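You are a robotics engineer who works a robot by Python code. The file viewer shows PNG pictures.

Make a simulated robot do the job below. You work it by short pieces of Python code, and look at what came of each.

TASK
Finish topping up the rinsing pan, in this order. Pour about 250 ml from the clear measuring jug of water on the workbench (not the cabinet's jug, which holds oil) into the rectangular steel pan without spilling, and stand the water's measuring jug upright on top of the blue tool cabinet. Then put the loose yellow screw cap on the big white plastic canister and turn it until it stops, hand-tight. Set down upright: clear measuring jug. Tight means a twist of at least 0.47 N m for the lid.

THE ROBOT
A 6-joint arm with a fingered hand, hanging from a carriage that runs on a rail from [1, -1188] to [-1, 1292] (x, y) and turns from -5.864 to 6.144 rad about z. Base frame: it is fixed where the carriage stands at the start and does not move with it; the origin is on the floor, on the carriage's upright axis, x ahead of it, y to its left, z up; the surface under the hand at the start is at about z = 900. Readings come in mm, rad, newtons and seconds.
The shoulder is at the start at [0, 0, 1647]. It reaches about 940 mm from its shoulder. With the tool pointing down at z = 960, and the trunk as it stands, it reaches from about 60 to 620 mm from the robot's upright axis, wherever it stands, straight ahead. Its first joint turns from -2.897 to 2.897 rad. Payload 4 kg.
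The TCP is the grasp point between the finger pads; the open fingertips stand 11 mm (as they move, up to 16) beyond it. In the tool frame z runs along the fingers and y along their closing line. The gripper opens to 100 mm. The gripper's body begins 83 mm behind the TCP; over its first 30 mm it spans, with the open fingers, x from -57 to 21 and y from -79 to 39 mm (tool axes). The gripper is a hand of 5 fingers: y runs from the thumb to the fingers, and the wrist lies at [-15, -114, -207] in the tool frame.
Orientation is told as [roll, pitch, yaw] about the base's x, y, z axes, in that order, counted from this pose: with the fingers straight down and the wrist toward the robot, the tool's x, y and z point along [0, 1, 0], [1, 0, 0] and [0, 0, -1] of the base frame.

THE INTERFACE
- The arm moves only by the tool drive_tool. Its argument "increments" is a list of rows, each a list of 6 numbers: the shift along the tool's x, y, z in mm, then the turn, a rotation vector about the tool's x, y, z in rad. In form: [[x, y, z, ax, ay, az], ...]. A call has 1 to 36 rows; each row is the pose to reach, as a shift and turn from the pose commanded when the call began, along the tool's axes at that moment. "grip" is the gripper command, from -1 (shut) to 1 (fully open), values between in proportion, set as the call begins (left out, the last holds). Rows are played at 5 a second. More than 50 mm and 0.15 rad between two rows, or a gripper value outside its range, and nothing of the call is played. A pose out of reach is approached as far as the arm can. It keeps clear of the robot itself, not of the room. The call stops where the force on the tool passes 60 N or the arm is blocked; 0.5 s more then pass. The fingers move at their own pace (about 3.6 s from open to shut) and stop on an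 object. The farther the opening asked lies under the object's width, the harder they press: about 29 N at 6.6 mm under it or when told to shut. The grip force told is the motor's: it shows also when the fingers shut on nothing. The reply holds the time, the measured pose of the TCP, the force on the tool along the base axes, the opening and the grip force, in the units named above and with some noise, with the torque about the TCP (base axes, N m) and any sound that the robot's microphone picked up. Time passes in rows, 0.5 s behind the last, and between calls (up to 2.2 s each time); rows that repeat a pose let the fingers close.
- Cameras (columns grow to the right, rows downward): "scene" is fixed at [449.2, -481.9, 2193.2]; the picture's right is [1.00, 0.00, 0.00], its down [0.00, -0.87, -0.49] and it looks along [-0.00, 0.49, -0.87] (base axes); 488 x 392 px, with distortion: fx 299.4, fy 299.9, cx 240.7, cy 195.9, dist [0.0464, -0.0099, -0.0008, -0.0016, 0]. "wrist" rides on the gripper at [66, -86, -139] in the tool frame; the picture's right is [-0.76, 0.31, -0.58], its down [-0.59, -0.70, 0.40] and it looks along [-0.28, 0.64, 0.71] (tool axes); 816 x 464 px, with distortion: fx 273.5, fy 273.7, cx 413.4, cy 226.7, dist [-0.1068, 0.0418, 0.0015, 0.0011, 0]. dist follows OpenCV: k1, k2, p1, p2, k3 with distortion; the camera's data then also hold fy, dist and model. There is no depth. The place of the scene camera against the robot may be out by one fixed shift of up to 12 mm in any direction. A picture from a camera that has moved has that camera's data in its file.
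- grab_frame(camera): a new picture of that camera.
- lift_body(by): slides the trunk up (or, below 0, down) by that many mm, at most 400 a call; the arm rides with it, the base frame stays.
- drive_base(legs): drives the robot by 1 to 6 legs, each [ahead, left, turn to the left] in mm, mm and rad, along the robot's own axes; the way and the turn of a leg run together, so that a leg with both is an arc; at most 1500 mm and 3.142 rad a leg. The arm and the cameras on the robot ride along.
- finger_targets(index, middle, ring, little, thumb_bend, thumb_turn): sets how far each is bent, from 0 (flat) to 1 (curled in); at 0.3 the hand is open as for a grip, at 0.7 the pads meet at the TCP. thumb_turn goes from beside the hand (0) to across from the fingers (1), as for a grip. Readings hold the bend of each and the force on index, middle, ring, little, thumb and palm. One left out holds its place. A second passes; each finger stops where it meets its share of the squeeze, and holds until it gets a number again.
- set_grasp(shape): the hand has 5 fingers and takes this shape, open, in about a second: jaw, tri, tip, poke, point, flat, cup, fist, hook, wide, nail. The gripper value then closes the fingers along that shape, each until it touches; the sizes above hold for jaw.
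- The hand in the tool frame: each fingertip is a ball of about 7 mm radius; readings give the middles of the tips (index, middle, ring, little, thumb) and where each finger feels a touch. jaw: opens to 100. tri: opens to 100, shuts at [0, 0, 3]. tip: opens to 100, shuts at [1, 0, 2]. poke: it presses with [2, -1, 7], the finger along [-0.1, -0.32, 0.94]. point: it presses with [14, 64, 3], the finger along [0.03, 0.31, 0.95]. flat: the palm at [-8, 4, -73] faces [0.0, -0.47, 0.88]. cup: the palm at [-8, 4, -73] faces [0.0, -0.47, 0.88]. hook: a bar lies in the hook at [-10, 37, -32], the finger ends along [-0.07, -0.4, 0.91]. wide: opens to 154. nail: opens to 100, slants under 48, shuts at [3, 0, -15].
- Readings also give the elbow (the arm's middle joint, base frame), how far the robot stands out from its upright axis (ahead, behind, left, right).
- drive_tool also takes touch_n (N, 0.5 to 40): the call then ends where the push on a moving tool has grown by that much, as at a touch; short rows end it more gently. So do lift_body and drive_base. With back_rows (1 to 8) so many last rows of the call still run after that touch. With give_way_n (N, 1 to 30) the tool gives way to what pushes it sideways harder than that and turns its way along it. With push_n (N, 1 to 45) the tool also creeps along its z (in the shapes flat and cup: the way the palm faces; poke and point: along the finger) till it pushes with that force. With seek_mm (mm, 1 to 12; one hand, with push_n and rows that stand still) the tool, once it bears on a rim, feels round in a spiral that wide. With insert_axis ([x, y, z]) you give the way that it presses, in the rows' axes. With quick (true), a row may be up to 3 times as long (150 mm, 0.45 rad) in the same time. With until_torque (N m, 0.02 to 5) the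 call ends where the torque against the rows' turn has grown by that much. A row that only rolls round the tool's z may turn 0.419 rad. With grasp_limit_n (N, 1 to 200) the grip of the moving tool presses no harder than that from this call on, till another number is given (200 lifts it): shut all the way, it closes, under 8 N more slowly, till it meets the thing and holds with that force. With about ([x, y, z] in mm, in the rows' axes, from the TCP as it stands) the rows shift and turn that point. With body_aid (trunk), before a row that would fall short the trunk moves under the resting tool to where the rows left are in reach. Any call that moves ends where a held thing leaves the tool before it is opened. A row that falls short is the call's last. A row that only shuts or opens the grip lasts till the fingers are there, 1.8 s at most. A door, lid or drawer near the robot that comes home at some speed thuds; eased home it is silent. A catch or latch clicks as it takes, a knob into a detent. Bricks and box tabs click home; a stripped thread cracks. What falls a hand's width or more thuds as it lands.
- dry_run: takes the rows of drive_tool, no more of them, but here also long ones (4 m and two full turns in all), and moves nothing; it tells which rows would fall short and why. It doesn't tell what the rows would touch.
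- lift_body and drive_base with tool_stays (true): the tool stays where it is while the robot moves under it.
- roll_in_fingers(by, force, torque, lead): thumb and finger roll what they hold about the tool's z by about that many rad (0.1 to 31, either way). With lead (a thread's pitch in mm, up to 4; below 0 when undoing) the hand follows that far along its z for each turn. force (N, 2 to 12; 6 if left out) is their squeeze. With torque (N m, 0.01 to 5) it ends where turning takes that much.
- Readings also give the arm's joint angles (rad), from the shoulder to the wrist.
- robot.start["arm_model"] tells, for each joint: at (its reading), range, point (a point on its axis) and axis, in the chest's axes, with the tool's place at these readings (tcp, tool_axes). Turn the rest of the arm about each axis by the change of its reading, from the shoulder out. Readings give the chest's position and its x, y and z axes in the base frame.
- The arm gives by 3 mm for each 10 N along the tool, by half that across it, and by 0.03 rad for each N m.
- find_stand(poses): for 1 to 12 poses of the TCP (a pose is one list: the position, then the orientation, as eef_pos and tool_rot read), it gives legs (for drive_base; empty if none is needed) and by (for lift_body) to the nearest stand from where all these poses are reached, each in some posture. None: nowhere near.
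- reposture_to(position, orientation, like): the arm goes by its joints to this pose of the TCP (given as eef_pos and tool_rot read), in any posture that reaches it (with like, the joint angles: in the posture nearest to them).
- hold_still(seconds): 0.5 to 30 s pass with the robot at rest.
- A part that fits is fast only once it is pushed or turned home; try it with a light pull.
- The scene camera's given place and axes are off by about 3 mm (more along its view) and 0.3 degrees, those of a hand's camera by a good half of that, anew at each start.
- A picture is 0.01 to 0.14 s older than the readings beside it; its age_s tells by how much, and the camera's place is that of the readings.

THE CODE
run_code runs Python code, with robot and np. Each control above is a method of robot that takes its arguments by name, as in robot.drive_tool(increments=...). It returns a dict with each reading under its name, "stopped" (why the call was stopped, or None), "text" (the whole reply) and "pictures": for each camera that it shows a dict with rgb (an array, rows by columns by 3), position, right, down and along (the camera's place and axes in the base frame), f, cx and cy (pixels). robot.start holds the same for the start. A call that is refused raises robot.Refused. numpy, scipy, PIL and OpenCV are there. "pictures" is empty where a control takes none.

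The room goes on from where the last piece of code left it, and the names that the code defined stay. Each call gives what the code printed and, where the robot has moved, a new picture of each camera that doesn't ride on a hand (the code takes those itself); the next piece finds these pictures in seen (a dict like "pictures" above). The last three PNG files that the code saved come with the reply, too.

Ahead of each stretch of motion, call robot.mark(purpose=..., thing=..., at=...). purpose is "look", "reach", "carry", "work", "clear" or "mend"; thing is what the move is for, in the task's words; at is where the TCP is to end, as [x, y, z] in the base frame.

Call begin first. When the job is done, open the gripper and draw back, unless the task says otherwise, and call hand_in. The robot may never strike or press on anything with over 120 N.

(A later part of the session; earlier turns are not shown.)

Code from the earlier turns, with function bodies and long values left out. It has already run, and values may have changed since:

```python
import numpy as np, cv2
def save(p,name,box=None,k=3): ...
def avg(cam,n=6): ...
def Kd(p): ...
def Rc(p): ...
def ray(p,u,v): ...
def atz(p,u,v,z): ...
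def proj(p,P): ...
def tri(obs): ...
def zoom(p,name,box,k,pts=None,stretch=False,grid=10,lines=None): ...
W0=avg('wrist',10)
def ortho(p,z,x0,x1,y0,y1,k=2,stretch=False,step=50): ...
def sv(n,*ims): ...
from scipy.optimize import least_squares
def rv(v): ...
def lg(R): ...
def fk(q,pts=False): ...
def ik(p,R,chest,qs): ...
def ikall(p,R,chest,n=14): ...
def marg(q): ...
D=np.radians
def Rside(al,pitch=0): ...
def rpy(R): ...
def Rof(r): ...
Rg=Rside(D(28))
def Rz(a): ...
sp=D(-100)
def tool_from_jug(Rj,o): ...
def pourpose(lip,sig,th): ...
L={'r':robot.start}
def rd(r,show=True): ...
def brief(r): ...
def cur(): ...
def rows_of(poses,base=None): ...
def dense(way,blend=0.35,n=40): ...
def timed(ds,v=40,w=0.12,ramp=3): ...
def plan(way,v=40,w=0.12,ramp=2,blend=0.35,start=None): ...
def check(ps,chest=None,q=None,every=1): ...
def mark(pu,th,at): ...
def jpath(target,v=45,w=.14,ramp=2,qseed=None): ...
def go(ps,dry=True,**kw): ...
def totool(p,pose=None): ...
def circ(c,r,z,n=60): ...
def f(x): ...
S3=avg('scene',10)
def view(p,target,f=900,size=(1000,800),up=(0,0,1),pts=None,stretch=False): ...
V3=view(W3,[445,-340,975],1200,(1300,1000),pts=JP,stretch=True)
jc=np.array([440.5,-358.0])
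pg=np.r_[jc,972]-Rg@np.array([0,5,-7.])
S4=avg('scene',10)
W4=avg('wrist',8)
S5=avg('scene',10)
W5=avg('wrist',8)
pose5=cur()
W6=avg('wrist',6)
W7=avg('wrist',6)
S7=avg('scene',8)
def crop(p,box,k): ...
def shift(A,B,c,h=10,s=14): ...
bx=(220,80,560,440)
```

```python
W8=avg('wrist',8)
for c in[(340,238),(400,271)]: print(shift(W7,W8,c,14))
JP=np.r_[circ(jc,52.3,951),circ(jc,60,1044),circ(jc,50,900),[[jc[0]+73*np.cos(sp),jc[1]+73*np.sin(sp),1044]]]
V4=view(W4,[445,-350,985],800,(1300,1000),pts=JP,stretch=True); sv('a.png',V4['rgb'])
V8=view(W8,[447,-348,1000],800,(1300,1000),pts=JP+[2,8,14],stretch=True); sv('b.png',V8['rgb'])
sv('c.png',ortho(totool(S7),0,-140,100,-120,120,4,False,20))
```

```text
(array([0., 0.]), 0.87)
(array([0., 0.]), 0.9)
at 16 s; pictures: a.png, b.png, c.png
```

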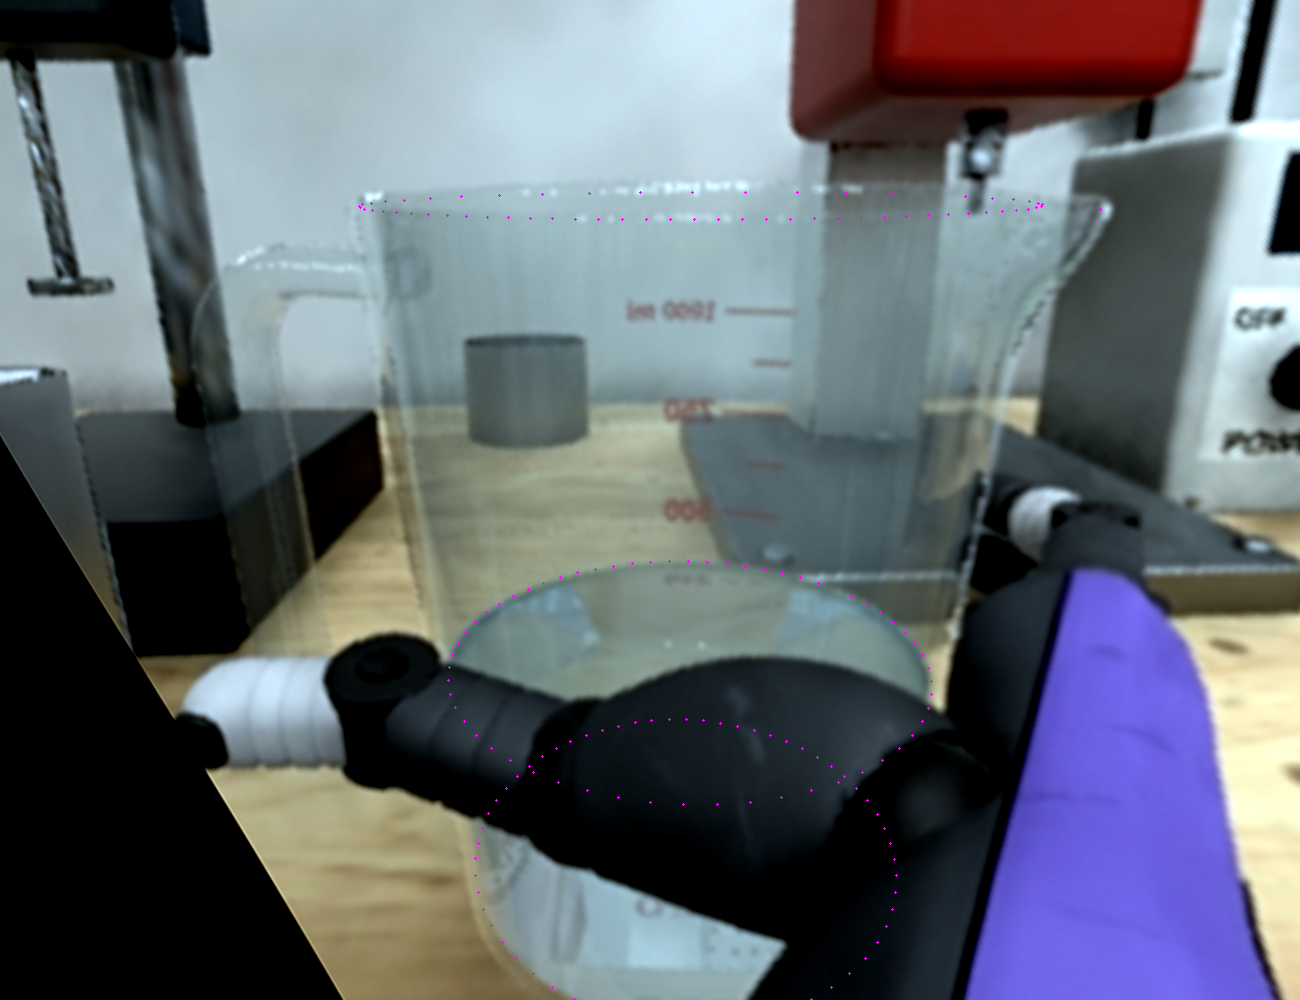

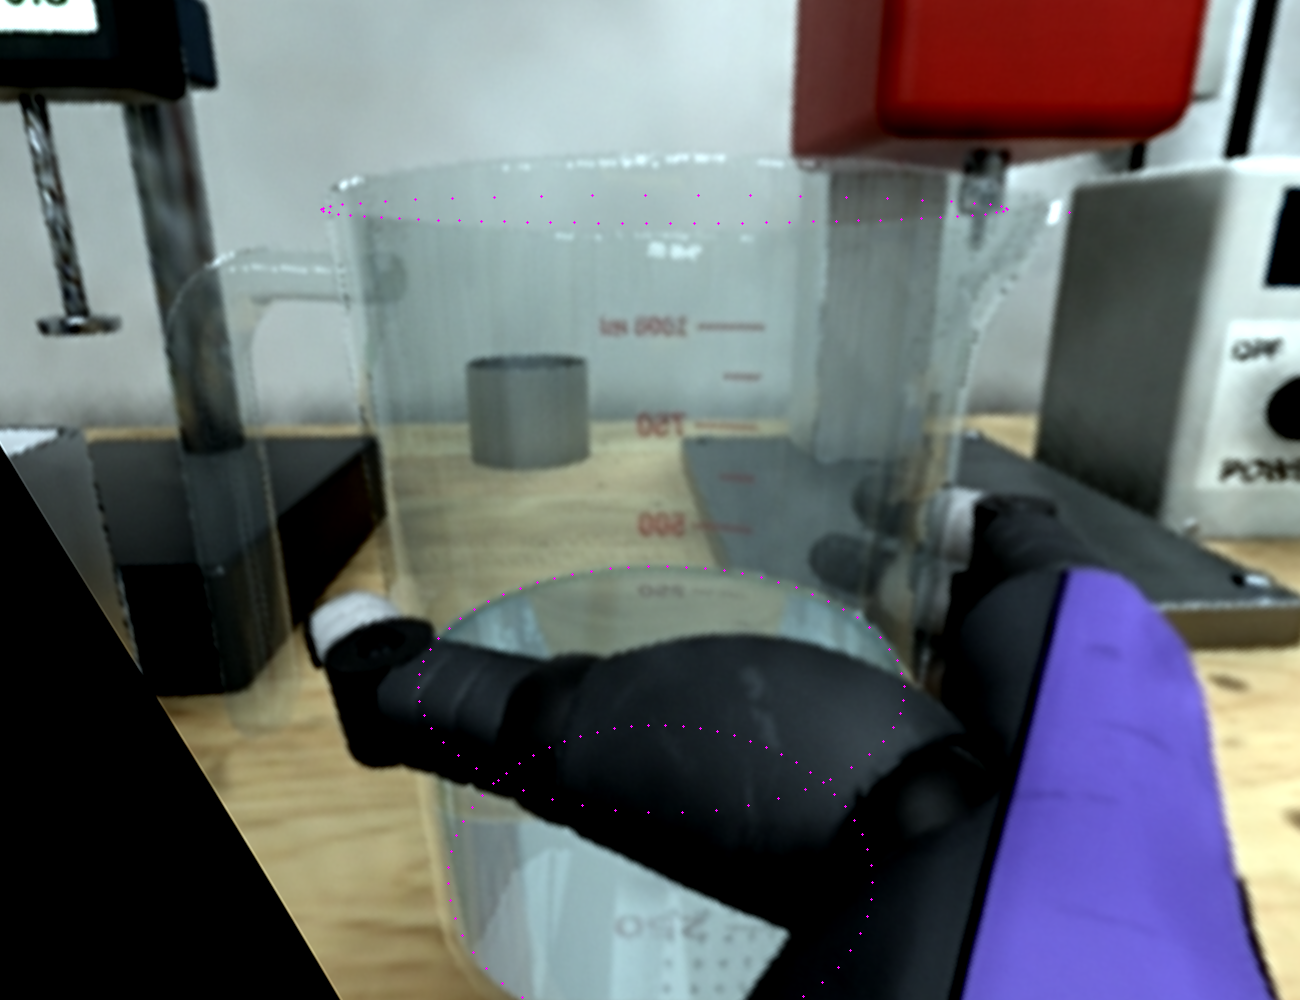

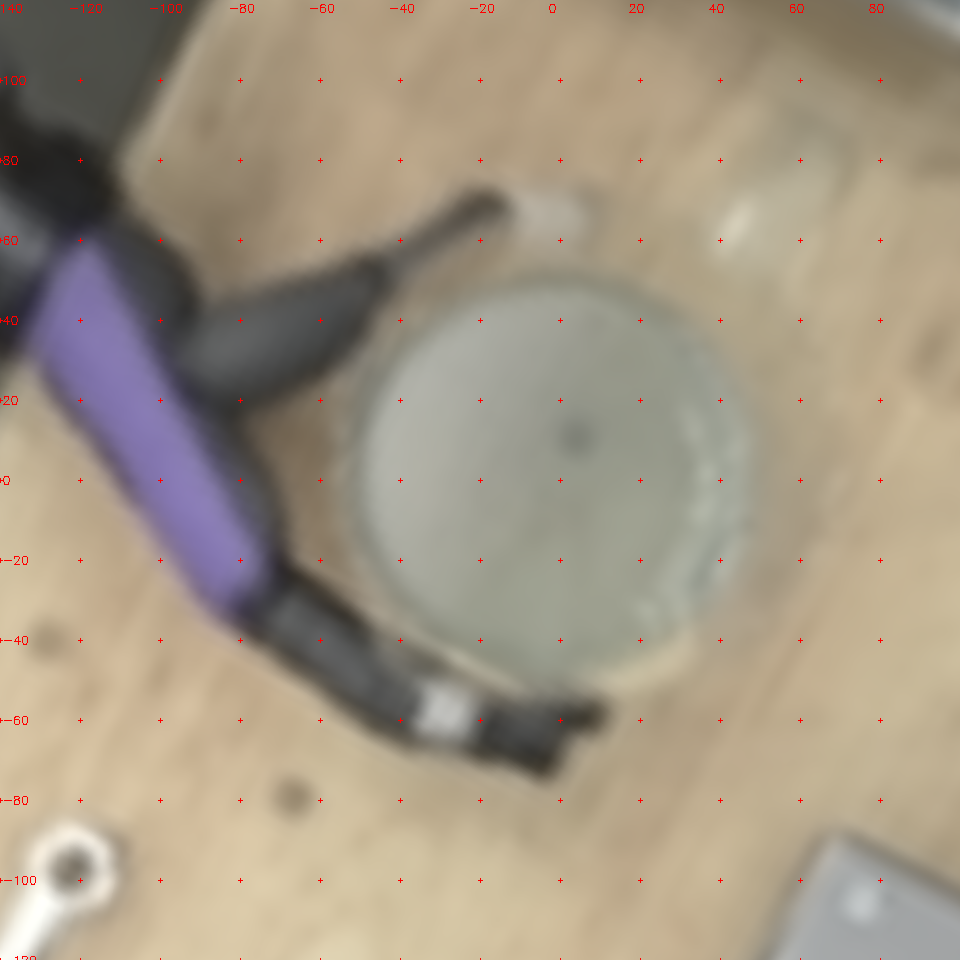

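```python
from scipy.optimize import brentq
ro=lambda h:51.3+(60.3-51.3)*h/145
Rj0=Rz(sp); oj=np.r_[jc,900]
def cone_hit(V,u,v):
    d=ray(V,u,v);o=V['position'];g=lambda t:np.linalg.norm((o+t*d)[:2]-jc)-ro((o+t*d)[2]-900)
    t0=(jc-o[:2])@d[:2]/(d[:2]@d[:2]);return o+brentq(g,t0,t0+200)*d
f4=[(726,311),(795,313),(754,362),(791,364),(749,464),(783,466),(777,517),(668,510),(628,311)]
FP=np.array([Rj0.T@(cone_hit(V4,*x)-oj) for x in f4]);print(FP, Rj0.T@(cone_hit(V4,750,567)-oj))
d=ray(V4,1110,205);o=V4['position'];n=Rj0[:,1];tip=Rj0.T@(o+d*((oj-o)@n)/(d@n)-oj);print('tip',tip)
def dist_curve(V,P,uv): return np.min(np.linalg.norm(proj(V,P)-uv,axis=1))
RIM=circ((0,0),60.3,146,1500)
def sil(V,Rj,o,u,v):
    d=Rj.T@ray(V,u,v);c=Rj.T@(V['position']-o);t=-c[:2]@d[:2]/(d[:2]@d[:2]);X=c+t*d;return (np.linalg.norm(X[:2])-ro(X[2]))*5
print([round(sil(V4,Rj0,oj,*x)/5,1) for x in[(378,330),(415,570),(466,870),(1000,420),(968,600)]],[dist_curve(V4,RIM@Rj0.T+oj,x) for x in[(700,180),(520,186)]])
def fitjug(V,fe,tp,rimp,silp,Rj,o):
    def f(x):
        R=rv(x[3:]/100)@Rj;t=o+x[:3]
        e=[(proj(V,R@FP[i]+t)[0]-uv) for i,uv in fe.items()]+([proj(V,R@tip+t)[0]-tp] if tp else [])
        return np.r_[np.ravel(e),[dist_curve(V,RIM@R.T+t,x) for x in rimp],[sil(V,R,t,*x) for x in silp]]
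    r=least_squares(f,np.zeros(6),diff_step=None,x_scale=1,jac='3-point');print(r.x,r.fun.round(1));return rv(r.x[3:]/100)@Rj,o+r.x[:3]
f8=dict(enumerate([(698,326),(766,327),(724,376),(761,377),(720,477),(753,479),(751,530),(641,524),(601,326)]))
Rj8,o8=fitjug(V8,f8,(1064,203),[(670,152),(480,163)],[(345,320),(385,570),(440,920),(968,420)],Rj0,oj+[2,8,14])
p,R=cur(); Rtj=R.T@Rj8; otj=R.T@(o8-p); print(Rj8,o8,Rtj,otj)
g=np.mgrid[-60:60:1.5,-60:60:1.5,4.5:146:1.5].reshape(3,-1).T+.75; g=g[np.hypot(g[:,0],g[:,1])<ro(g[:,2])-2.6]
for h in(51,FP[6,2],FP[0,2]): print(h,(g[:,2]<h).sum()*1.5**3/1000)
def cap(th,lip): 
    up=np.array([-np.sin(th),0,np.cos(th)]);return (g@up<np.array(lip)@up).sum()*1.5**3/1000
for t in range(48,86,2): print(t,[round(cap(D(t),l)) for l in[(72,0,144),(65,0,144),(58,0,145),(57,0,120)]])
```

```text
[[  4.923  58.591 120.795]
 [ 22.894  54.159 120.82 ]
 [ 12.866  56.537 107.663]
 [ 22.538  53.429 107.747]
 [ 12.597  54.821  79.745]
 [ 21.789  51.895  80.285]
 [ 20.858  51.303  65.754]
 [ -9.844  54.482  65.471]
 [-20.99   54.926 120.831]] [14.02  52.56  49.906]
tip [ 74.514   0.    144.647]
[np.float64(-0.0), np.float64(0.6), np.float64(0.5), np.float64(0.1), np.float64(1.0)] [np.float64(6.325215386479711), np.float64(9.03010121747669)]
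[-4.144 -0.153  0.004 -0.16   4.992  2.253] [-1.6 -0.5 -1.7 -0.9  1.1 -0.5  0.6 -0.4  2.1  0.4  2.9 -0.5  0.1  0.1  1.   1.3 -1.7  0.1  0.6  3.5  1.3  2.8 -2.  -0.9  2.1  3.1]
[[-0.151  0.987  0.05 ]
 [-0.988 -0.151  0.002]
 [ 0.01  -0.049  0.999]] [ 438.356 -350.153  914.004] [[ 0.004 -0.048  0.999]
 [ 0.802  0.596  0.025]
 [-0.597  0.801  0.041]] [-72.51   -2.568  -6.264]
51 371.5065
65.75448103861618 500.634
120.79488399497643 1018.953
48 [501, 570, 649, 437]
50 [453, 526, 609, 402]
52 [404, 479, 566, 366]
54 [357, 432, 521, 332]
56 [311, 385, 475, 299]
58 [268, 340, 429, 268]
60 [227, 297, 384, 238]
62 [189, 256, 341, 210]
64 [154, 218, 299, 183]
66 [122, 182, 260, 157]
68 [93, 148, 222, 133]
70 [68, 117, 187, 111]
72 [46, 89, 154, 91]
74 [27, 64, 122, 71]
76 [13, 42, 95, 54]
78 [4, 24, 68, 38]
80 [0, 10, 45, 24]
82 [0, 2, 25, 13]
84 [0, 0, 10, 4]
at 16 s; pictures: none, as the robot has not moved
```

```python
print(tri([(V3,195,316),(V4,62,372),(S3,250.7,281.6),(W0,167,326)]))
for uv in[(211.3,281),(250.7,282),(251.3,235),(214.7,234)]: print(atz(S3,*uv,1002))
HS=[(x,y,z,r) for x in(8,-11,-28,-46) for y,z,r in[(25,-75,13),(36,-63,12),(47,-51,12),(61,-34,11),(65,-18,10),(65,-3,9),(8,-88,14),(-10,-98,14),(-28,-108,14)]]+[(-15,-60,-135,33),(-15,-85,-168,34),(-15,-114,-207,40),(66,-90,-150,24),(0,-64,0,10),(0,-66,-22,11),(0,-40,-65,18)]
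HS=np.array(HS,float)
JS=np.r_[np.concatenate([circ((0,0),ro(h),h,24) for h in np.linspace(0,146,8)]),[tip],[[-97,0,h] for h in(40,70,100,130)]]
BOX={'panL':((330,-206,900),(335,-5,1003)),'panR':((490,-206,900),(496,-5,1003)),'panN':((330,-207,900),(496,-202,1003)),'panF':((330,-10,900),(496,-4,1003)),'can':((302,88,900),(470,210,1160)),'gauge':((585,-185,1030),(760,-70,1235)),'bench':((298,-1500,800),(1050,600,900))}
def clear(p,R,jug=True,hs=None):
    hs=HS if hs is None else hs
    P=hs[:,:3]@R.T+p;r=hs[:,3]
    if jug: P=np.r_[P,(JS@Rtj.T+otj)@R.T+p];r=np.r_[r,np.zeros(len(JS))]
    return {k:int(np.min(np.linalg.norm(np.maximum(0,np.maximum(np.array(a)-P,P-np.array(b))),axis=1)-r)) for k,(a,b) in BOX.items()}
def tool_from_jug(Rj,o): R=Rj@Rtj.T; return o-R@otj,R
def pourpose(lip,sig,th):
    Rj=Rz(sig)@rv([0,th,0]); return tool_from_jug(Rj,np.array(lip)-Rj@tip)
def jugnow():
    p,R=cur();Rj=R@Rtj;o=p+R@otj;return dict(tilt=np.degrees(np.arccos(Rj[2,2])).round(2),side=np.degrees(np.arcsin(Rj[2,1])).round(2),lip=(o+Rj@tip).round(1),base=o.round(1))
SG=D(-102)
for th,lip in[(0,(425,-230,1170)),(15,(420,-170,1152)),(30,(415,-135,1122)),(47,(412,-118,1088)),(55,(412,-115,1070)),(64,(412,-115,1052)),(70,(412,-115,1042)),(75,(412,-115,1035))]:
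    P=pourpose(lip,SG,D(th));print(th,clear(*P));check([P])
```

```text
(array([ 486.5  , -205.996, 1007.929]), [array([-6.6,  1.1]), array([ 1.8, -1.7]), array([-0.3,  0.1]), array([ 1.9, -1.3])])
[ 333.558 -201.917 1002.   ]
[ 487.874 -205.652 1002.   ]
[ 493.126  -10.154 1002.   ]
[ 337.78    -5.883 1002.   ]
0 {'panL': 30, 'panR': 22, 'panN': 22, 'panF': 81, 'can': 150, 'gauge': 84, 'bench': 125}
0 [ 444. -156. 1098.] [ 0.75 -0.27  0.    2.2  -0.55 -0.26  1.76] 0.0 0.37 el [-45.  41. 995.] j5 [ 136. -127. 1048.] j6 [ 209. -139. 1072.]
15 {'panL': 25, 'panR': 23, 'panN': 64, 'panF': 39, 'can': 69, 'gauge': 89, 'bench': 118}
0 [ 442.  -81. 1102.] [ 0.27 -0.39  0.    2.27 -0.05 -0.26  1.85] 0.0 0.3 el [-104.   28. 1005.] j5 [ 136.  -39. 1045.] j6 [ 209.  -56. 1068.]
30 {'panL': 15, 'panR': 19, 'panN': 110, 'panF': 18, 'can': 26, 'gauge': 96, 'bench': 108}
0 [ 439.  -36. 1098.] [-0.14 -0.41  0.    2.26  0.38 -0.22  2.  ] 0.0 0.31 el [-113.  -16. 1007.] j5 [ 135.   18. 1039.] j6 [ 208.   -2. 1059.]
47 {'panL': 16, 'panR': 18, 'panN': 119, 'panF': 0, 'can': 16, 'gauge': 101, 'bench': 100}
0 [ 437.  -17. 1094.] [-0.36 -0.39  0.    2.23  0.63 -0.19  2.24] 0.0 0.33 el [ -99.  -38. 1005.] j5 [ 135.   51. 1036.] j6 [ 208.   30. 1053.]
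55 {'panL': 20, 'panR': 14, 'panN': 109, 'panF': -5, 'can': 14, 'gauge': 102, 'bench': 96}
0 [ 436.  -15. 1091.] [-0.41 -0.38  0.    2.22  0.67 -0.19  2.37] 0.0 0.35 el [ -95.  -41. 1004.] j5 [ 135.   58. 1034.] j6 [ 209.   36. 1050.]
64 {'panL': 20, 'panR': 13, 'panN': 99, 'panF': -7, 'can': 19, 'gauge': 102, 'bench': 95}
0 [ 435.  -20. 1089.] [-0.42 -0.38  0.    2.21  0.69 -0.19  2.53] 0.0 0.35 el [ -93.  -42. 1004.] j5 [ 136.   60. 1033.] j6 [ 209.   38. 1048.]
70 {'panL': 22, 'panR': 14, 'panN': 95, 'panF': -5, 'can': 24, 'gauge': 103, 'bench': 96}
0 [ 434.  -24. 1089.] [-0.42 -0.38  0.    2.22  0.69 -0.2   2.63] 0.0 0.35 el [ -93.  -42. 1004.] j5 [ 136.   60. 1034.] j6 [ 209.   38. 1050.]
75 {'panL': 23, 'panR': 17, 'panN': 92, 'panF': -2, 'can': 30, 'gauge': 103, 'bench': 99}
0 [ 434.  -28. 1090.] [-0.41 -0.38  0.    2.22  0.69 -0.21  2.71] 0.0 0.29 el [ -94.  -42. 1004.] j5 [ 136.   59. 1036.] j6 [ 209.   37. 1052.]
at 16 s; pictures: none, as the robot has not moved
```

```python
for k in('panL','panR','panN','panF'): BOX[k]=(BOX[k][0],BOX[k][1][:2]+(1007,))
TH=[0,15,30,46,55,64,70,78]; LIP=np.array([(428,-260,1185),(423,-190,1172),(419,-148,1144),(417,-127,1108),(417,-124,1088),(417,-123,1069),(417,-122,1058),(417,-121,1045)],float)
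def PP(th): return pourpose([np.interp(th,TH,LIP[:,i]) for i in range(3)],SG,D(th))
for th in TH: print(th,clear(*PP(th)))
p,R=cur(); Ru=PP(0)[1]
ps=plan([([445,-340,1108],Ru),PP(0),PP(15),PP(30),PP(46)],28,.06,ramp=3,blend=.6)
print(len(ps),[min(clear(*x).values()) for x in ps]); check(ps,every=8)
assert min(min(clear(*x).values()) for x in ps)>=8
mark('carry','clear measuring jug',ps[-1][0])
go(ps)
r=rd(robot.hold_still(seconds=1)); print(jugnow())
W9=avg('wrist',6);S9=avg('scene',6)
for c in[(340,238),(400,271)]: print(shift(W8,W9,c,14))
save(W9,'a.png',k=2);zoom(S9,'b.png',(170,190,290,300),9)
```

```text
0 {'panL': 41, 'panR': 33, 'panN': 33, 'panF': 110, 'can': 180, 'gauge': 81, 'bench': 140}
15 {'panL': 41, 'panR': 38, 'panN': 58, 'panF': 61, 'can': 89, 'gauge': 86, 'bench': 138}
30 {'panL': 34, 'panR': 33, 'panN': 107, 'panF': 39, 'can': 39, 'gauge': 91, 'bench': 130}
46 {'panL': 27, 'panR': 28, 'panN': 125, 'panF': 16, 'can': 24, 'gauge': 95, 'bench': 119}
55 {'panL': 29, 'panR': 23, 'panN': 112, 'panF': 8, 'can': 23, 'gauge': 96, 'bench': 114}
64 {'panL': 32, 'panR': 20, 'panN': 100, 'panF': 5, 'can': 27, 'gauge': 96, 'bench': 112}
70 {'panL': 33, 'panR': 20, 'panN': 94, 'panF': 5, 'can': 31, 'gauge': 97, 'bench': 112}
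78 {'panL': 35, 'panR': 23, 'panN': 89, 'panF': 9, 'can': 40, 'gauge': 97, 'bench': 116}
26 [17, 31, 44, 44, 54, 63, 49, 32, 31, 32, 33, 31, 35, 36, 36, 36, 35, 34, 33, 32, 31, 27, 22, 19, 17, 16]
0 [ 445. -349.  993.] [ 1.19  0.19  0.    1.42 -1.03 -0.02  1.6 ] 0.0 0.44 el [  39.  -99. 1005.] j5 [ 132. -332.  976.] j6 [ 209. -344.  978.]
8 [ 446. -244. 1111.] [ 1.   -0.06  0.    2.07 -0.82 -0.26  1.89] 0.0 0.49 el [  7. -13. 990.] j5 [ 137. -216. 1062.] j6 [ 211. -226. 1085.]
16 [ 444.  -80. 1121.] [ 0.23 -0.38  0.    2.31  0.   -0.32  1.95] 0.0 0.26 el [ -99.   23. 1004.] j5 [ 141.  -34. 1057.] j6 [ 212.  -51. 1085.]
24 [ 442.  -27. 1113.] [-0.28 -0.37  0.    2.28  0.55 -0.26  2.19] 0.0 0.29 el [ -97.  -29. 1003.] j5 [ 141.   40. 1050.] j6 [ 213.   18. 1072.]
25 [ 442.  -25. 1113.] [-0.29 -0.37  0.    2.28  0.56 -0.26  2.2 ] 0.0 0.29 el [ -97.  -30. 1003.] j5 [ 141.   42. 1050.] j6 [ 213.   20. 1071.]
{'t': 22.0, 'stopped': None, 'eef_pos': [442.4, -24.4, 1115.2], 'tool_rot': [2.167, 0.599, -0.974], 'force': [0.4, -0.8, -4.4], 'torque': [-0.08, -0.02, -0.01], 'width': 109.0, 'gripper_force': 28.2, 'finger forces': [24.3, 14.0, 0.0, 1.4, 35.1, 0.1], 'joint angles': [-0.297, -0.368, 0.0, 2.276, 0.567, -0.253, 2.208], 'chest position': [-0.6, -1.0, 1362.5]} {'touch': [[7.8, 50.7, -30.9], [-11.8, 50.3, 2.8], None, [-44.7, 40.5, -36.2], [0.3, -57.3, -6.4]], "joints allow a turn about the tool's z of": [0.524, -1.92]}
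t: 23.0
eef_pos: [442.5, -24.6, 1115.2]
tool_rot: [2.164, 0.595, -0.977]
force: [0.7, 0.2, -5.9]
mean force: [-0.22, -0.1, -5.45]
torque: [-0.08, -0.01, -0.01]
width: 106.1
gripper_force: 29.2
shape: wide
bend: [0.27, 0.31, 0.25, 0.29, 0.2, 0.99]
finger forces: [32.0, 16.1, 0.0, 2.5, 43.7, 0.1]
fingertips: [[5.5, 62.3, -4.5], [-13.3, 56.6, 3.0], [-27.5, 66.0, -5.3], [-43.3, 55.7, -23.0], [0.1, -59.5, 2.1]]
touch: [[9.2, 52.5, -31.8], [-12.0, 52.4, 2.0], -, [-44.6, 42.1, -37.2], [0.3, -56.1, -6.2]]
joint angles: [-0.295, -0.368, 0.0, 2.276, 0.567, -0.255, 2.206]
elbow: [-93.9, -29.1, 999.2]
trunk travel left (down, up): [-315.0, 285.0]
robot x, y, heading: [3.5, 0.9, -0.003]
stands out: [485.0, 169.0, 94.0, 94.0]
chest position: [-0.5, -1.0, 1362.5]
chest axes: [[1.0, 0.0, -0.0003], [0.0, 1.0, 0.0], [0.0003, 0.0, 1.0]]
{'tilt': np.float64(46.32), 'side': np.float64(0.2), 'lip': array([ 417.4, -126. , 1110. ]), 'base': array([ 450.6,   26.5, 1063.9])}
(array([3.75, 3.75]), 0.7)
(array([4.25, 0.75]), 0.81)
at 23 s; pictures: scene, a.png, b.png
```

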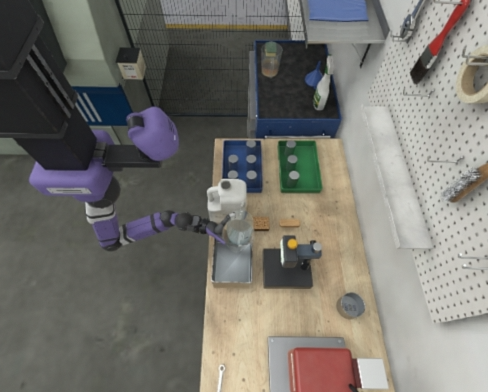

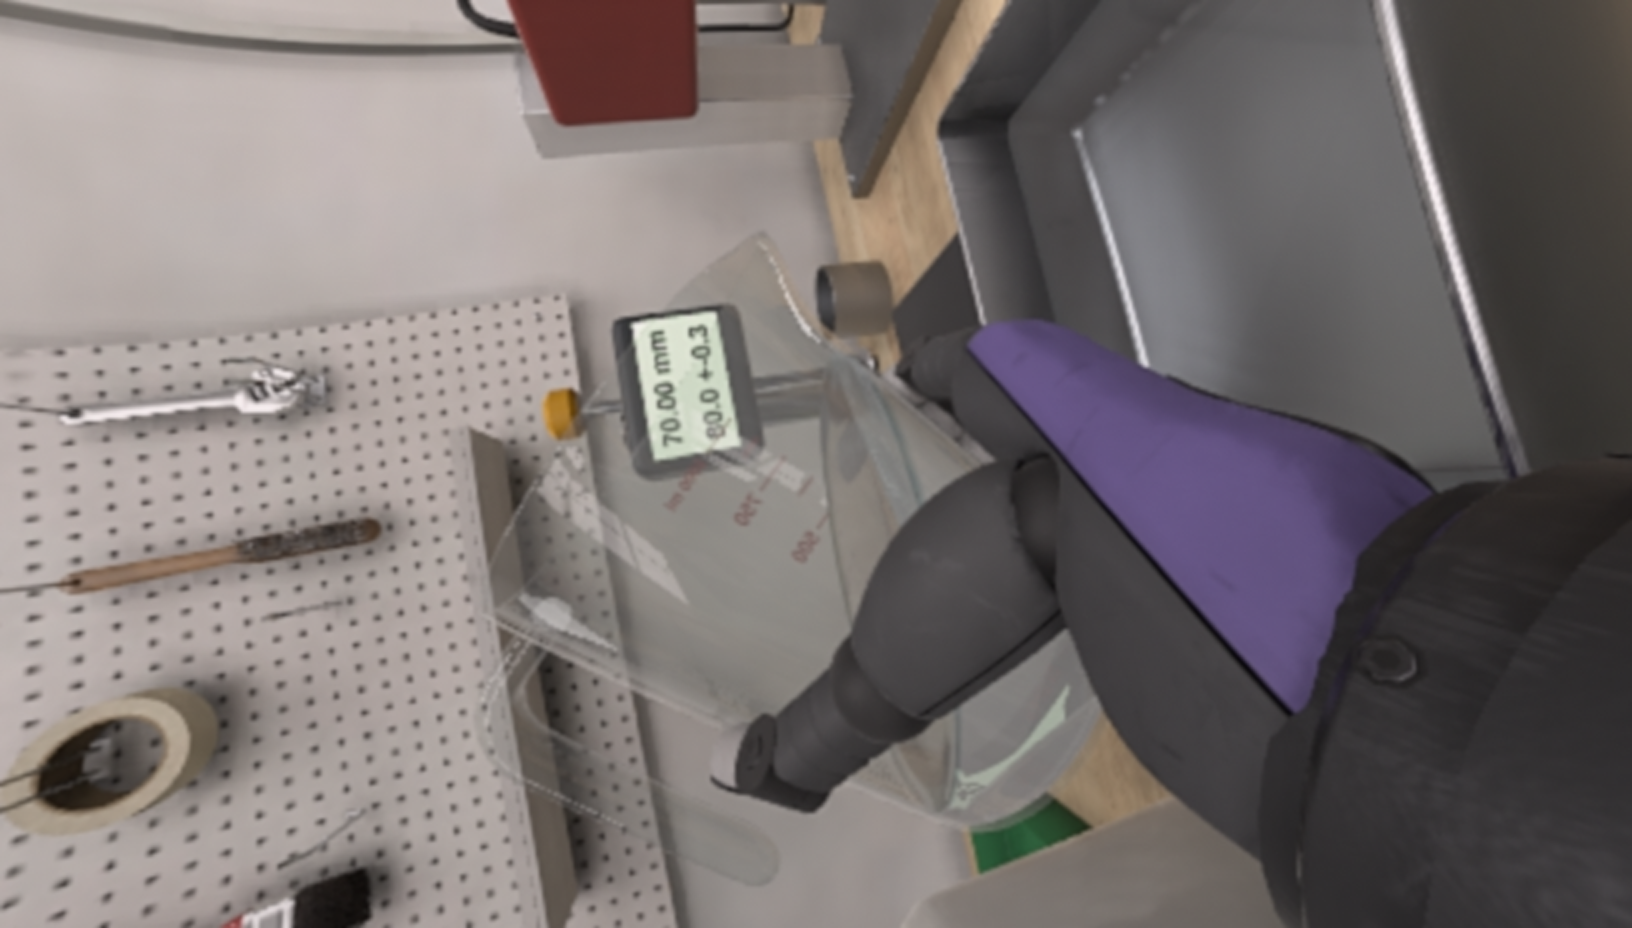

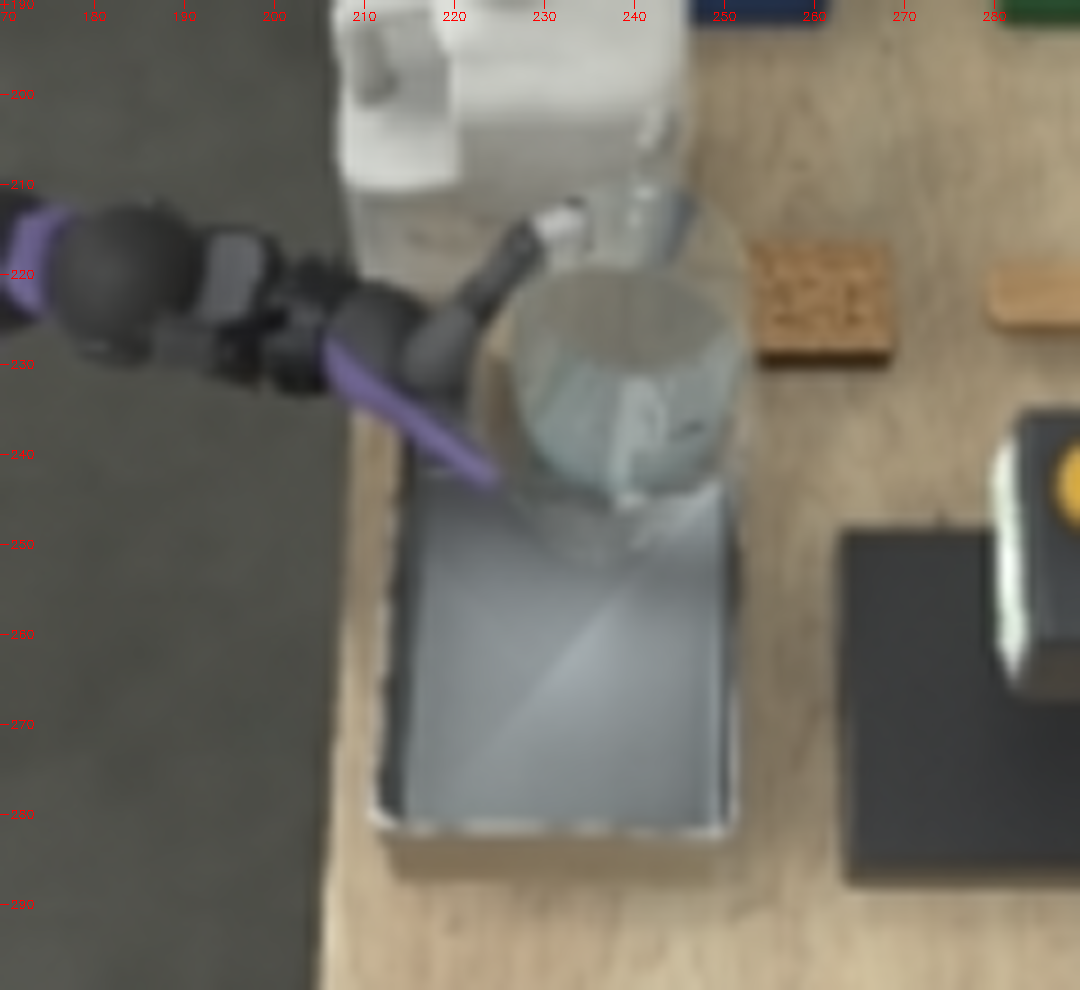

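```python
pose8=(np.array([445.2,-349.1,986.5]),Rof([1.567,-0.004,-1.083]))
tgt_t=pose8[1].T@(np.array([447,-348,1000])-pose8[0]); up_t=pose8[1].T@np.array([0,0,1.])
JM=np.r_[circ((0,0),60.3,146),circ((0,0),51.3,0),[tip],FP]
def jview(W):
    p,R=cur(); return view(W,p+R@tgt_t,800,(1300,1100),up=R@up_t,pts=(JM@Rtj.T+otj)@R.T+p,stretch=True)
W9b=avg('wrist',8); print(shift(W9,W9b,(402,272),14))
V9=jview(W9b); sv('a.png',V9['rgb'])
```

```text
(array([0., 0.]), 0.86)
at 23 s; pictures: a.png
```

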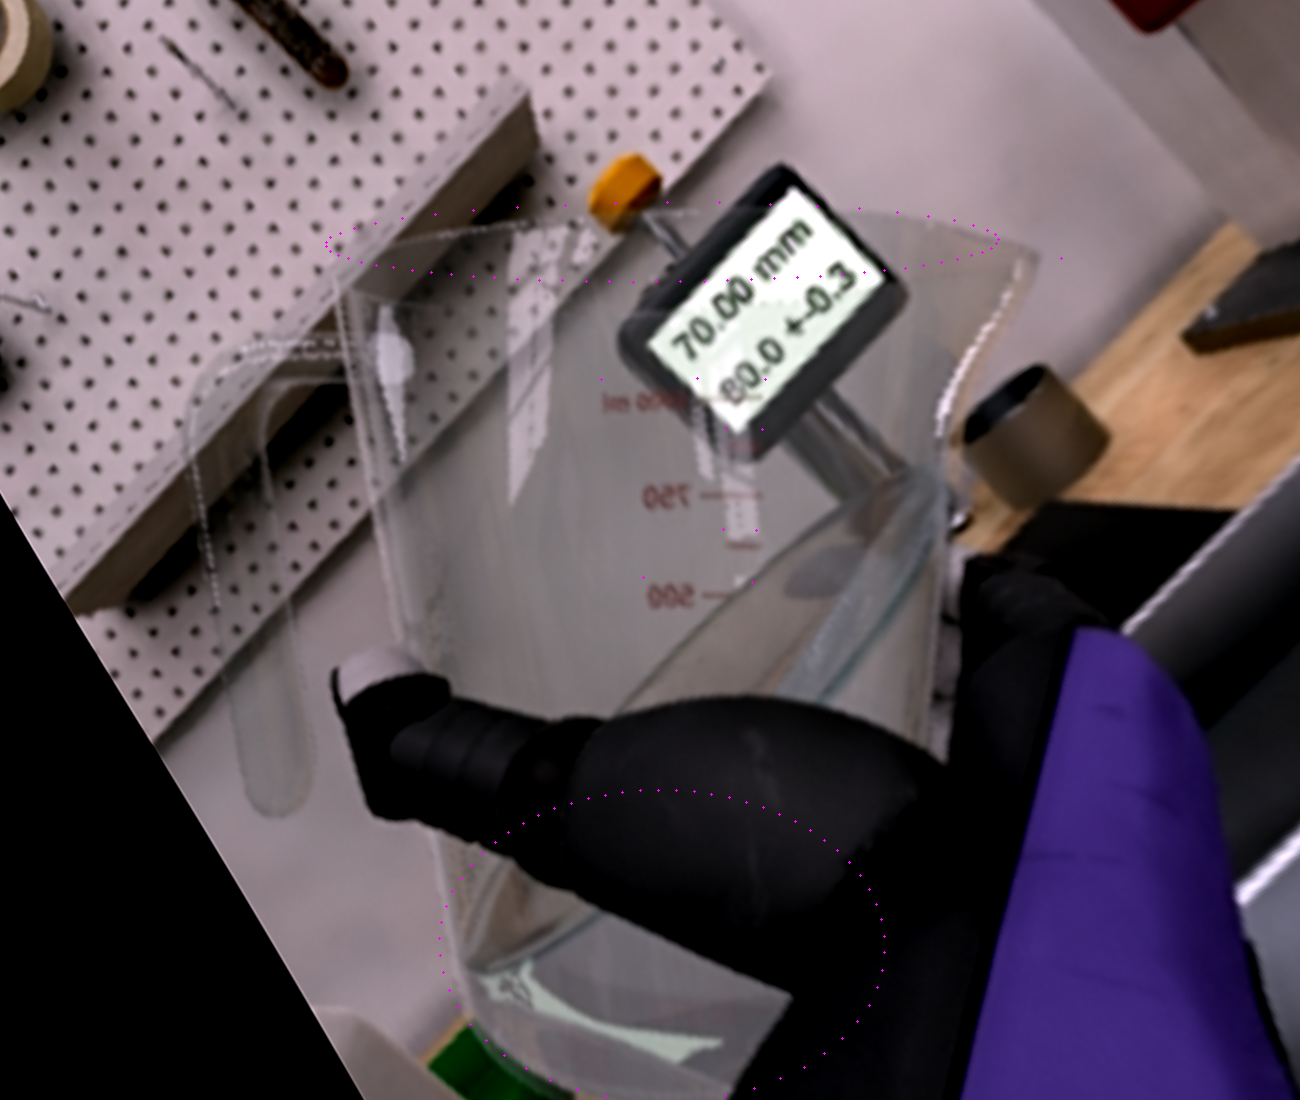

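```python
p,R=cur()
Rj9,o9=fitjug(V9,{1:(760,397),4:(725,546),5:(762,546),7:(649,597),8:(602,404)},(1036,256),[(680,210),(480,228),(930,220)],[(352,390),(393,620),(446,920),(950,520),(938,680)],R@Rtj,p+R@otj)
print(R.T@Rj9,R.T@(o9-p),R.T@(o9+Rj9[:,2]*73-p))
Rtj=R.T@Rj9; otj=R.T@(o9-p); print(jugnow(),np.degrees(np.arctan2(Rj9[1,2],Rj9[0,2])))
for th in TH[3:]: print(th,PP(th)[0],clear(*PP(th)))
```

```text
[-2.529 -0.899 -5.888 -4.348  4.402  3.622] [-0.1 -0.5  1.6  0.5 -2.2 -0.4  1.   0.7 -2.   0.6  2.3  2.7  0.9  0.8  0.3 -1.4  0.2  3.1  0.1  2.1]
[[ 0.056 -0.098  0.994]
 [ 0.804  0.595  0.014]
 [-0.592  0.798  0.112]] [-75.412   0.178 -11.354] [-2.876  1.166 -3.196]
{'tilt': np.float64(43.41), 'side': np.float64(-1.79), 'lip': array([ 422.6, -125.8, 1112. ]), 'base': array([ 448.1,   25.6, 1058.1])} -98.31179337812706
46 [ 439.926  -26.722 1115.974] {'panL': 30, 'panR': 29, 'panN': 125, 'panF': 16, 'can': 24, 'gauge': 95, 'bench': 121}
55 [ 439.403  -26.18  1111.966] {'panL': 33, 'panR': 25, 'panN': 112, 'panF': 10, 'can': 23, 'gauge': 96, 'bench': 117}
64 [ 438.367  -30.056 1108.367] {'panL': 34, 'panR': 23, 'panN': 100, 'panF': 8, 'can': 27, 'gauge': 96, 'bench': 115}
70 [ 437.403  -33.592 1107.119] {'panL': 35, 'panR': 23, 'panN': 94, 'panF': 9, 'can': 31, 'gauge': 97, 'bench': 116}
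78 [ 435.798  -40.142 1106.267] {'panL': 37, 'panR': 25, 'panN': 89, 'panF': 12, 'can': 40, 'gauge': 97, 'bench': 119}
at 23 s; pictures: none, as the robot has not moved
```

```python
mark('work','clear measuring jug',PP(66)[0])
go([PP(t) for t in(45,47,49,51,52.5)])
Wa=avg('wrist',3); sh=shift(W9b,Wa,(402,272),14); print(sh,shift(W9b,Wa,(373,254),12),L['r']['fingertips'])
if np.linalg.norm(sh[0])<1.6:
    go([PP(t) for t in np.linspace(53.7,64,11)],dry=False)
    Wb=avg('wrist',1); save(Wb,'b.png',k=2)
    r=rd(robot.hold_still(seconds=1.5)); print(jugnow())
W10=avg('wrist',6); print(shift(W9b,W10,(402,272),14))
V10=jview(W10); sv('a.png',V10['rgb'])
```

```text
{'t': 24.5, 'stopped': None, 'eef_pos': [439.3, -26.3, 1111.5], 'tool_rot': [2.334, 0.677, -0.907], 'force': [-0.3, -0.4, -4.5], 'torque': [-0.06, 0.01, -0.02], 'width': 106.0, 'gripper_force': 29.0, 'finger forces': [32.1, 16.0, 0.0, 2.2, 43.6, 0.1], 'joint angles': [-0.384, -0.354, 0.0, 2.243, 0.689, -0.197, 2.342], 'chest position': [-0.5, -1.0, 1362.5]} {'touch': [[7.9, 52.5, -32.3], [-12.0, 52.7, 2.1], None, [-44.6, 41.6, -36.7], [-0.5, -56.5, -6.4]], "joints allow a turn about the tool's z of": [0.524, -2.094]}
(array([ 0.  , -0.75]), 0.81) (array([ 0.25, -0.5 ]), 0.82) [[5.5, 62.3, -4.5], [-13.3, 56.6, 3.0], [-27.5, 66.0, -5.3], [-43.3, 55.7, -23.0], [0.1, -59.5, 2.1]]
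{'t': 27.0, 'stopped': None, 'eef_pos': [439.5, -29.7, 1108.6], 'tool_rot': [2.552, 0.797, -0.758], 'force': [0.6, -0.5, -4.1], 'torque': [-0.05, 0.02, -0.01], 'width': 106.0, 'gripper_force': 29.2, 'finger forces': [32.3, 15.9, 0.0, 1.6, 43.1, 0.0], 'joint angles': [-0.415, -0.34, 0.0, 2.238, 0.733, -0.213, 2.525], 'chest position': [-0.4, -1.0, 1362.5]} {'touch': [[8.5, 52.2, -31.9], [-11.2, 52.1, 2.2], None, [-45.0, 42.0, -36.2], [0.8, -56.1, -6.0]], "joints allow a turn about the tool's z of": [0.349, -2.443]}
t: 28.5
eef_pos: [439.0, -29.8, 1108.6]
tool_rot: [2.558, 0.803, -0.754]
force: [0.4, 0.1, -4.5]
mean force: [0.13, -0.17, -4.32]
torque: [-0.03, -0.01, 0.03]
width: 106.0
gripper_force: 28.6
shape: wide
bend: [0.26, 0.3, 0.25, 0.29, 0.22, 0.98]
finger forces: [32.0, 15.8, 0.1, 1.7, 43.2, 0.0]
fingertips: [[5.5, 62.3, -4.5], [-13.3, 56.6, 3.0], [-27.5, 66.0, -5.3], [-43.3, 55.7, -23.0], [1.2, -60.3, 1.6]]
touch: [[7.6, 52.1, -32.3], [-12.0, 51.3, 1.2], -, [-44.1, 41.3, -35.7], [1.3, -56.1, -6.9]]
joint angles: [-0.419, -0.34, 0.0, 2.241, 0.738, -0.216, 2.529]
elbow: [-79.7, -34.4, 998.4]
trunk travel left (down, up): [-315.0, 285.0]
robot x, y, heading: [3.5, 0.9, -0.003]
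stands out: [486.0, 158.0, 118.0, 105.0]
chest position: [-0.5, -1.0, 1362.5]
chest axes: [[1.0, 0.0, -0.0002], [0.0, 1.0, 0.0], [0.0002, 0.0, 1.0]]
{'tilt': np.float64(64.19), 'side': np.float64(-0.16), 'lip': array([ 417.9, -122.7, 1068.9]), 'base': array([ 451.1,   36.6, 1073. ])}
(array([-0.5 , -1.25]), 0.81)
at 29 s; pictures: scene, b.png, a.png
```

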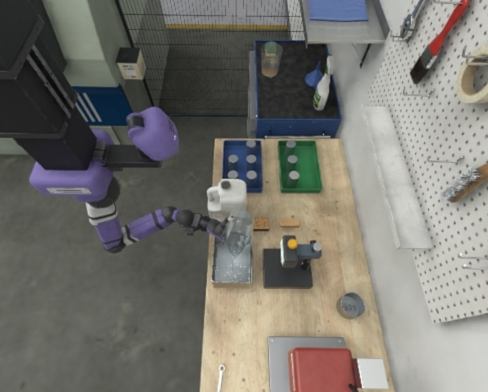

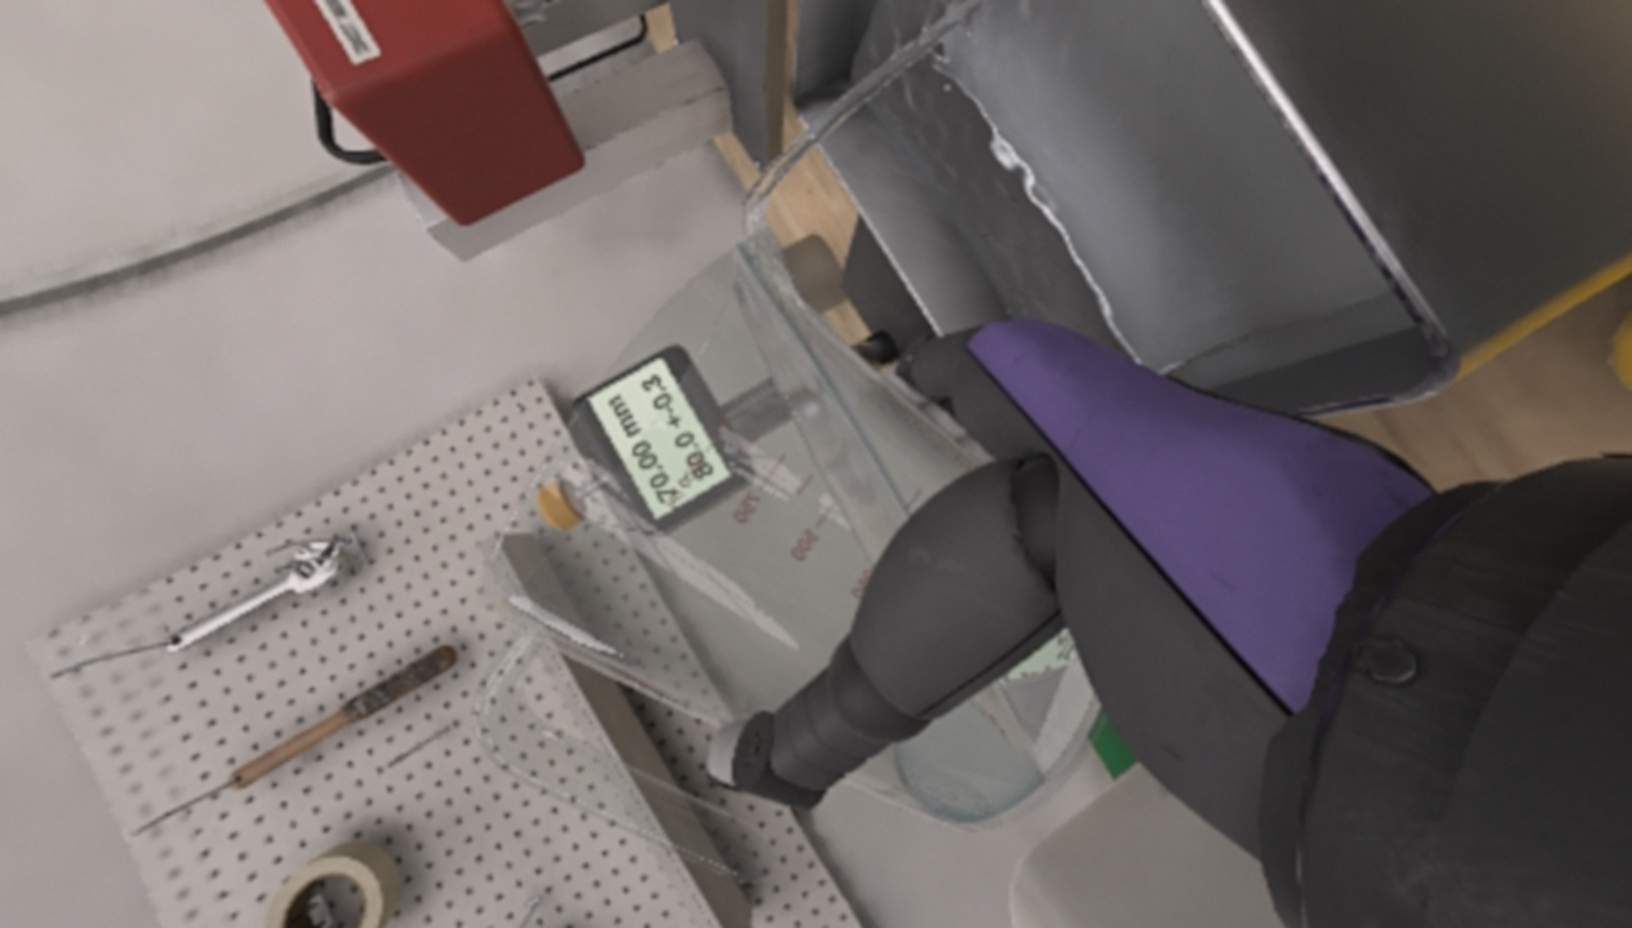

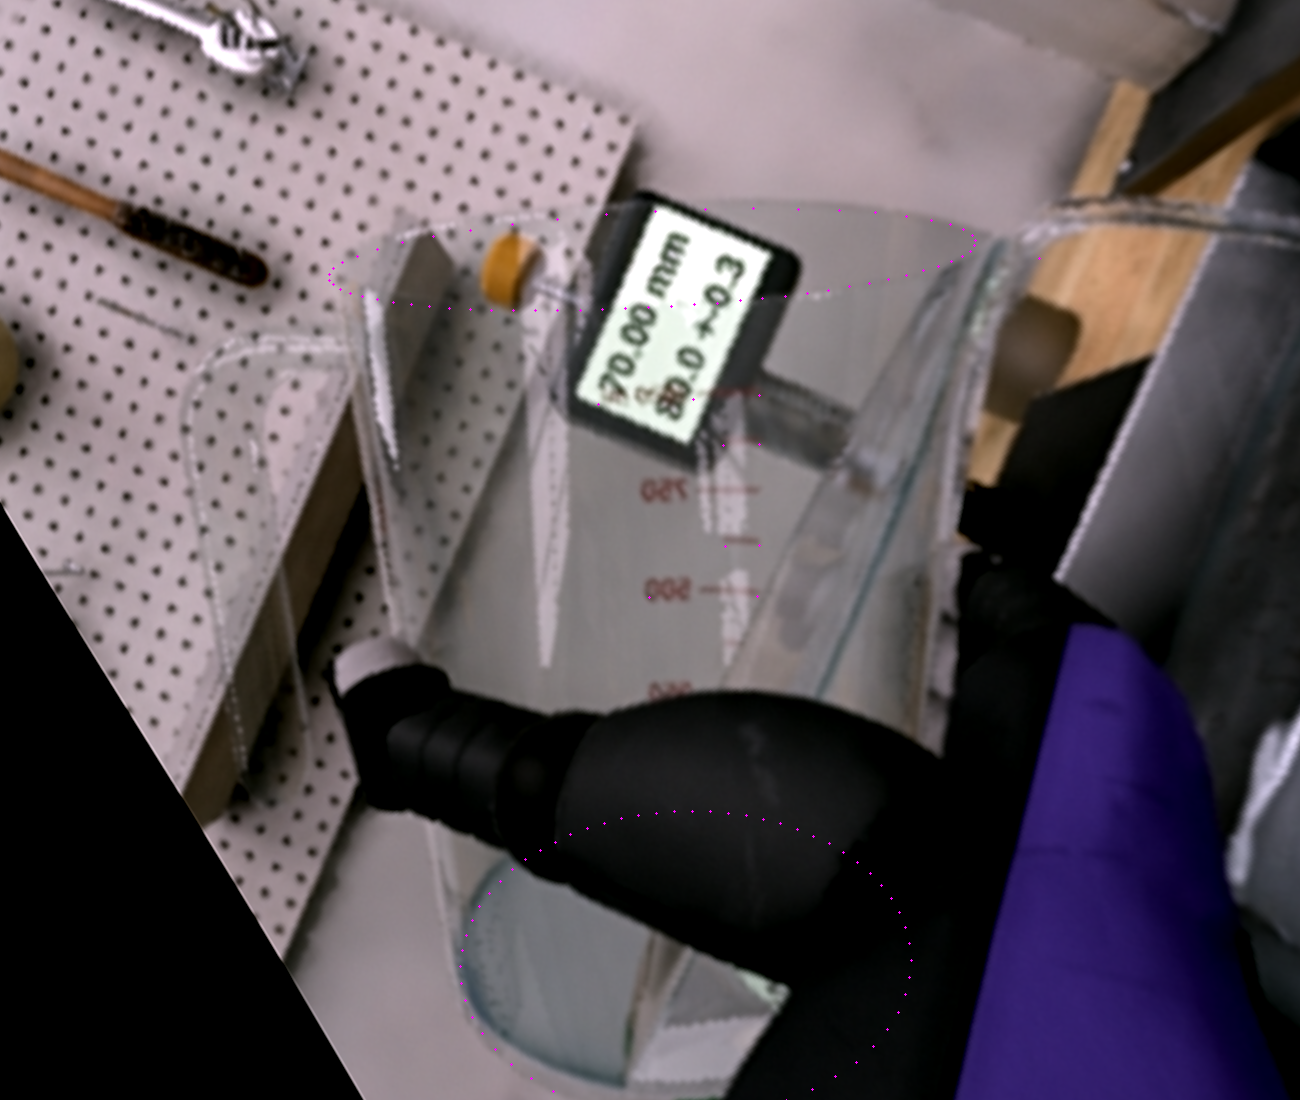

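```python
def level_curve(V_ml):
    p,R=cur();Rj=R@Rtj;o=p+R@otj;up=Rj[2];hs=np.sort(g@up);h=hs[int(V_ml*1000/1.5**3)]
    out=[]
    for a in np.linspace(0,2*np.pi,90):
        f=lambda z:np.array([(ro(z)-2.6)*np.cos(a),(ro(z)-2.6)*np.sin(a),z])
        if (f(4.5)@up-h)*(f(146)@up-h)<0: out.append(f(brentq(lambda z:f(z)@up-h,4.5,146)))
    for y in np.linspace(-48,48,30):
        x=(h-4.5*up[2]-y*up[1])/up[0]
        if np.hypot(x,y)<49: out.append([x,y,4.5])
    return np.array(out)@Rj.T+o
def lev(V,vs):
    im=V['rgb'].copy()
    for v,c in zip(vs,[(255,0,0),(0,255,0),(0,128,255),(255,255,0)]):
        for u,w in proj(V,level_curve(v)): cv2.circle(im,(int(u),int(w)),1,c,-1)
    return im
r=robot.hold_still(seconds=1.0);L['r']=r;print(r['t'],r['mean force'],r['finger forces'])
W11=avg('wrist',1); print(shift(W9b,W11,(402,272),14))
otj=otj+np.array([1.2,-0.3,0]); V11=jview(W11); sv('a.png',lev(V11,[150,200,250]));save(W11,'b.png',k=2)
d=ray(Wb,480,10);o=Wb['position'];n=Rz(SG)[:,1];print(o+d*((np.array([418,-123,1069])-o)@n)/(d@n))
```

```text
29.5 [0.07, -0.01, -4.22] [32.0, 15.8, 0.1, 1.6, 43.2, 0.1]
(array([-0.5, -1. ]), 0.76)
[ 410.68  -157.437  975.089]
at 30 s; pictures: scene, a.png, b.png
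```

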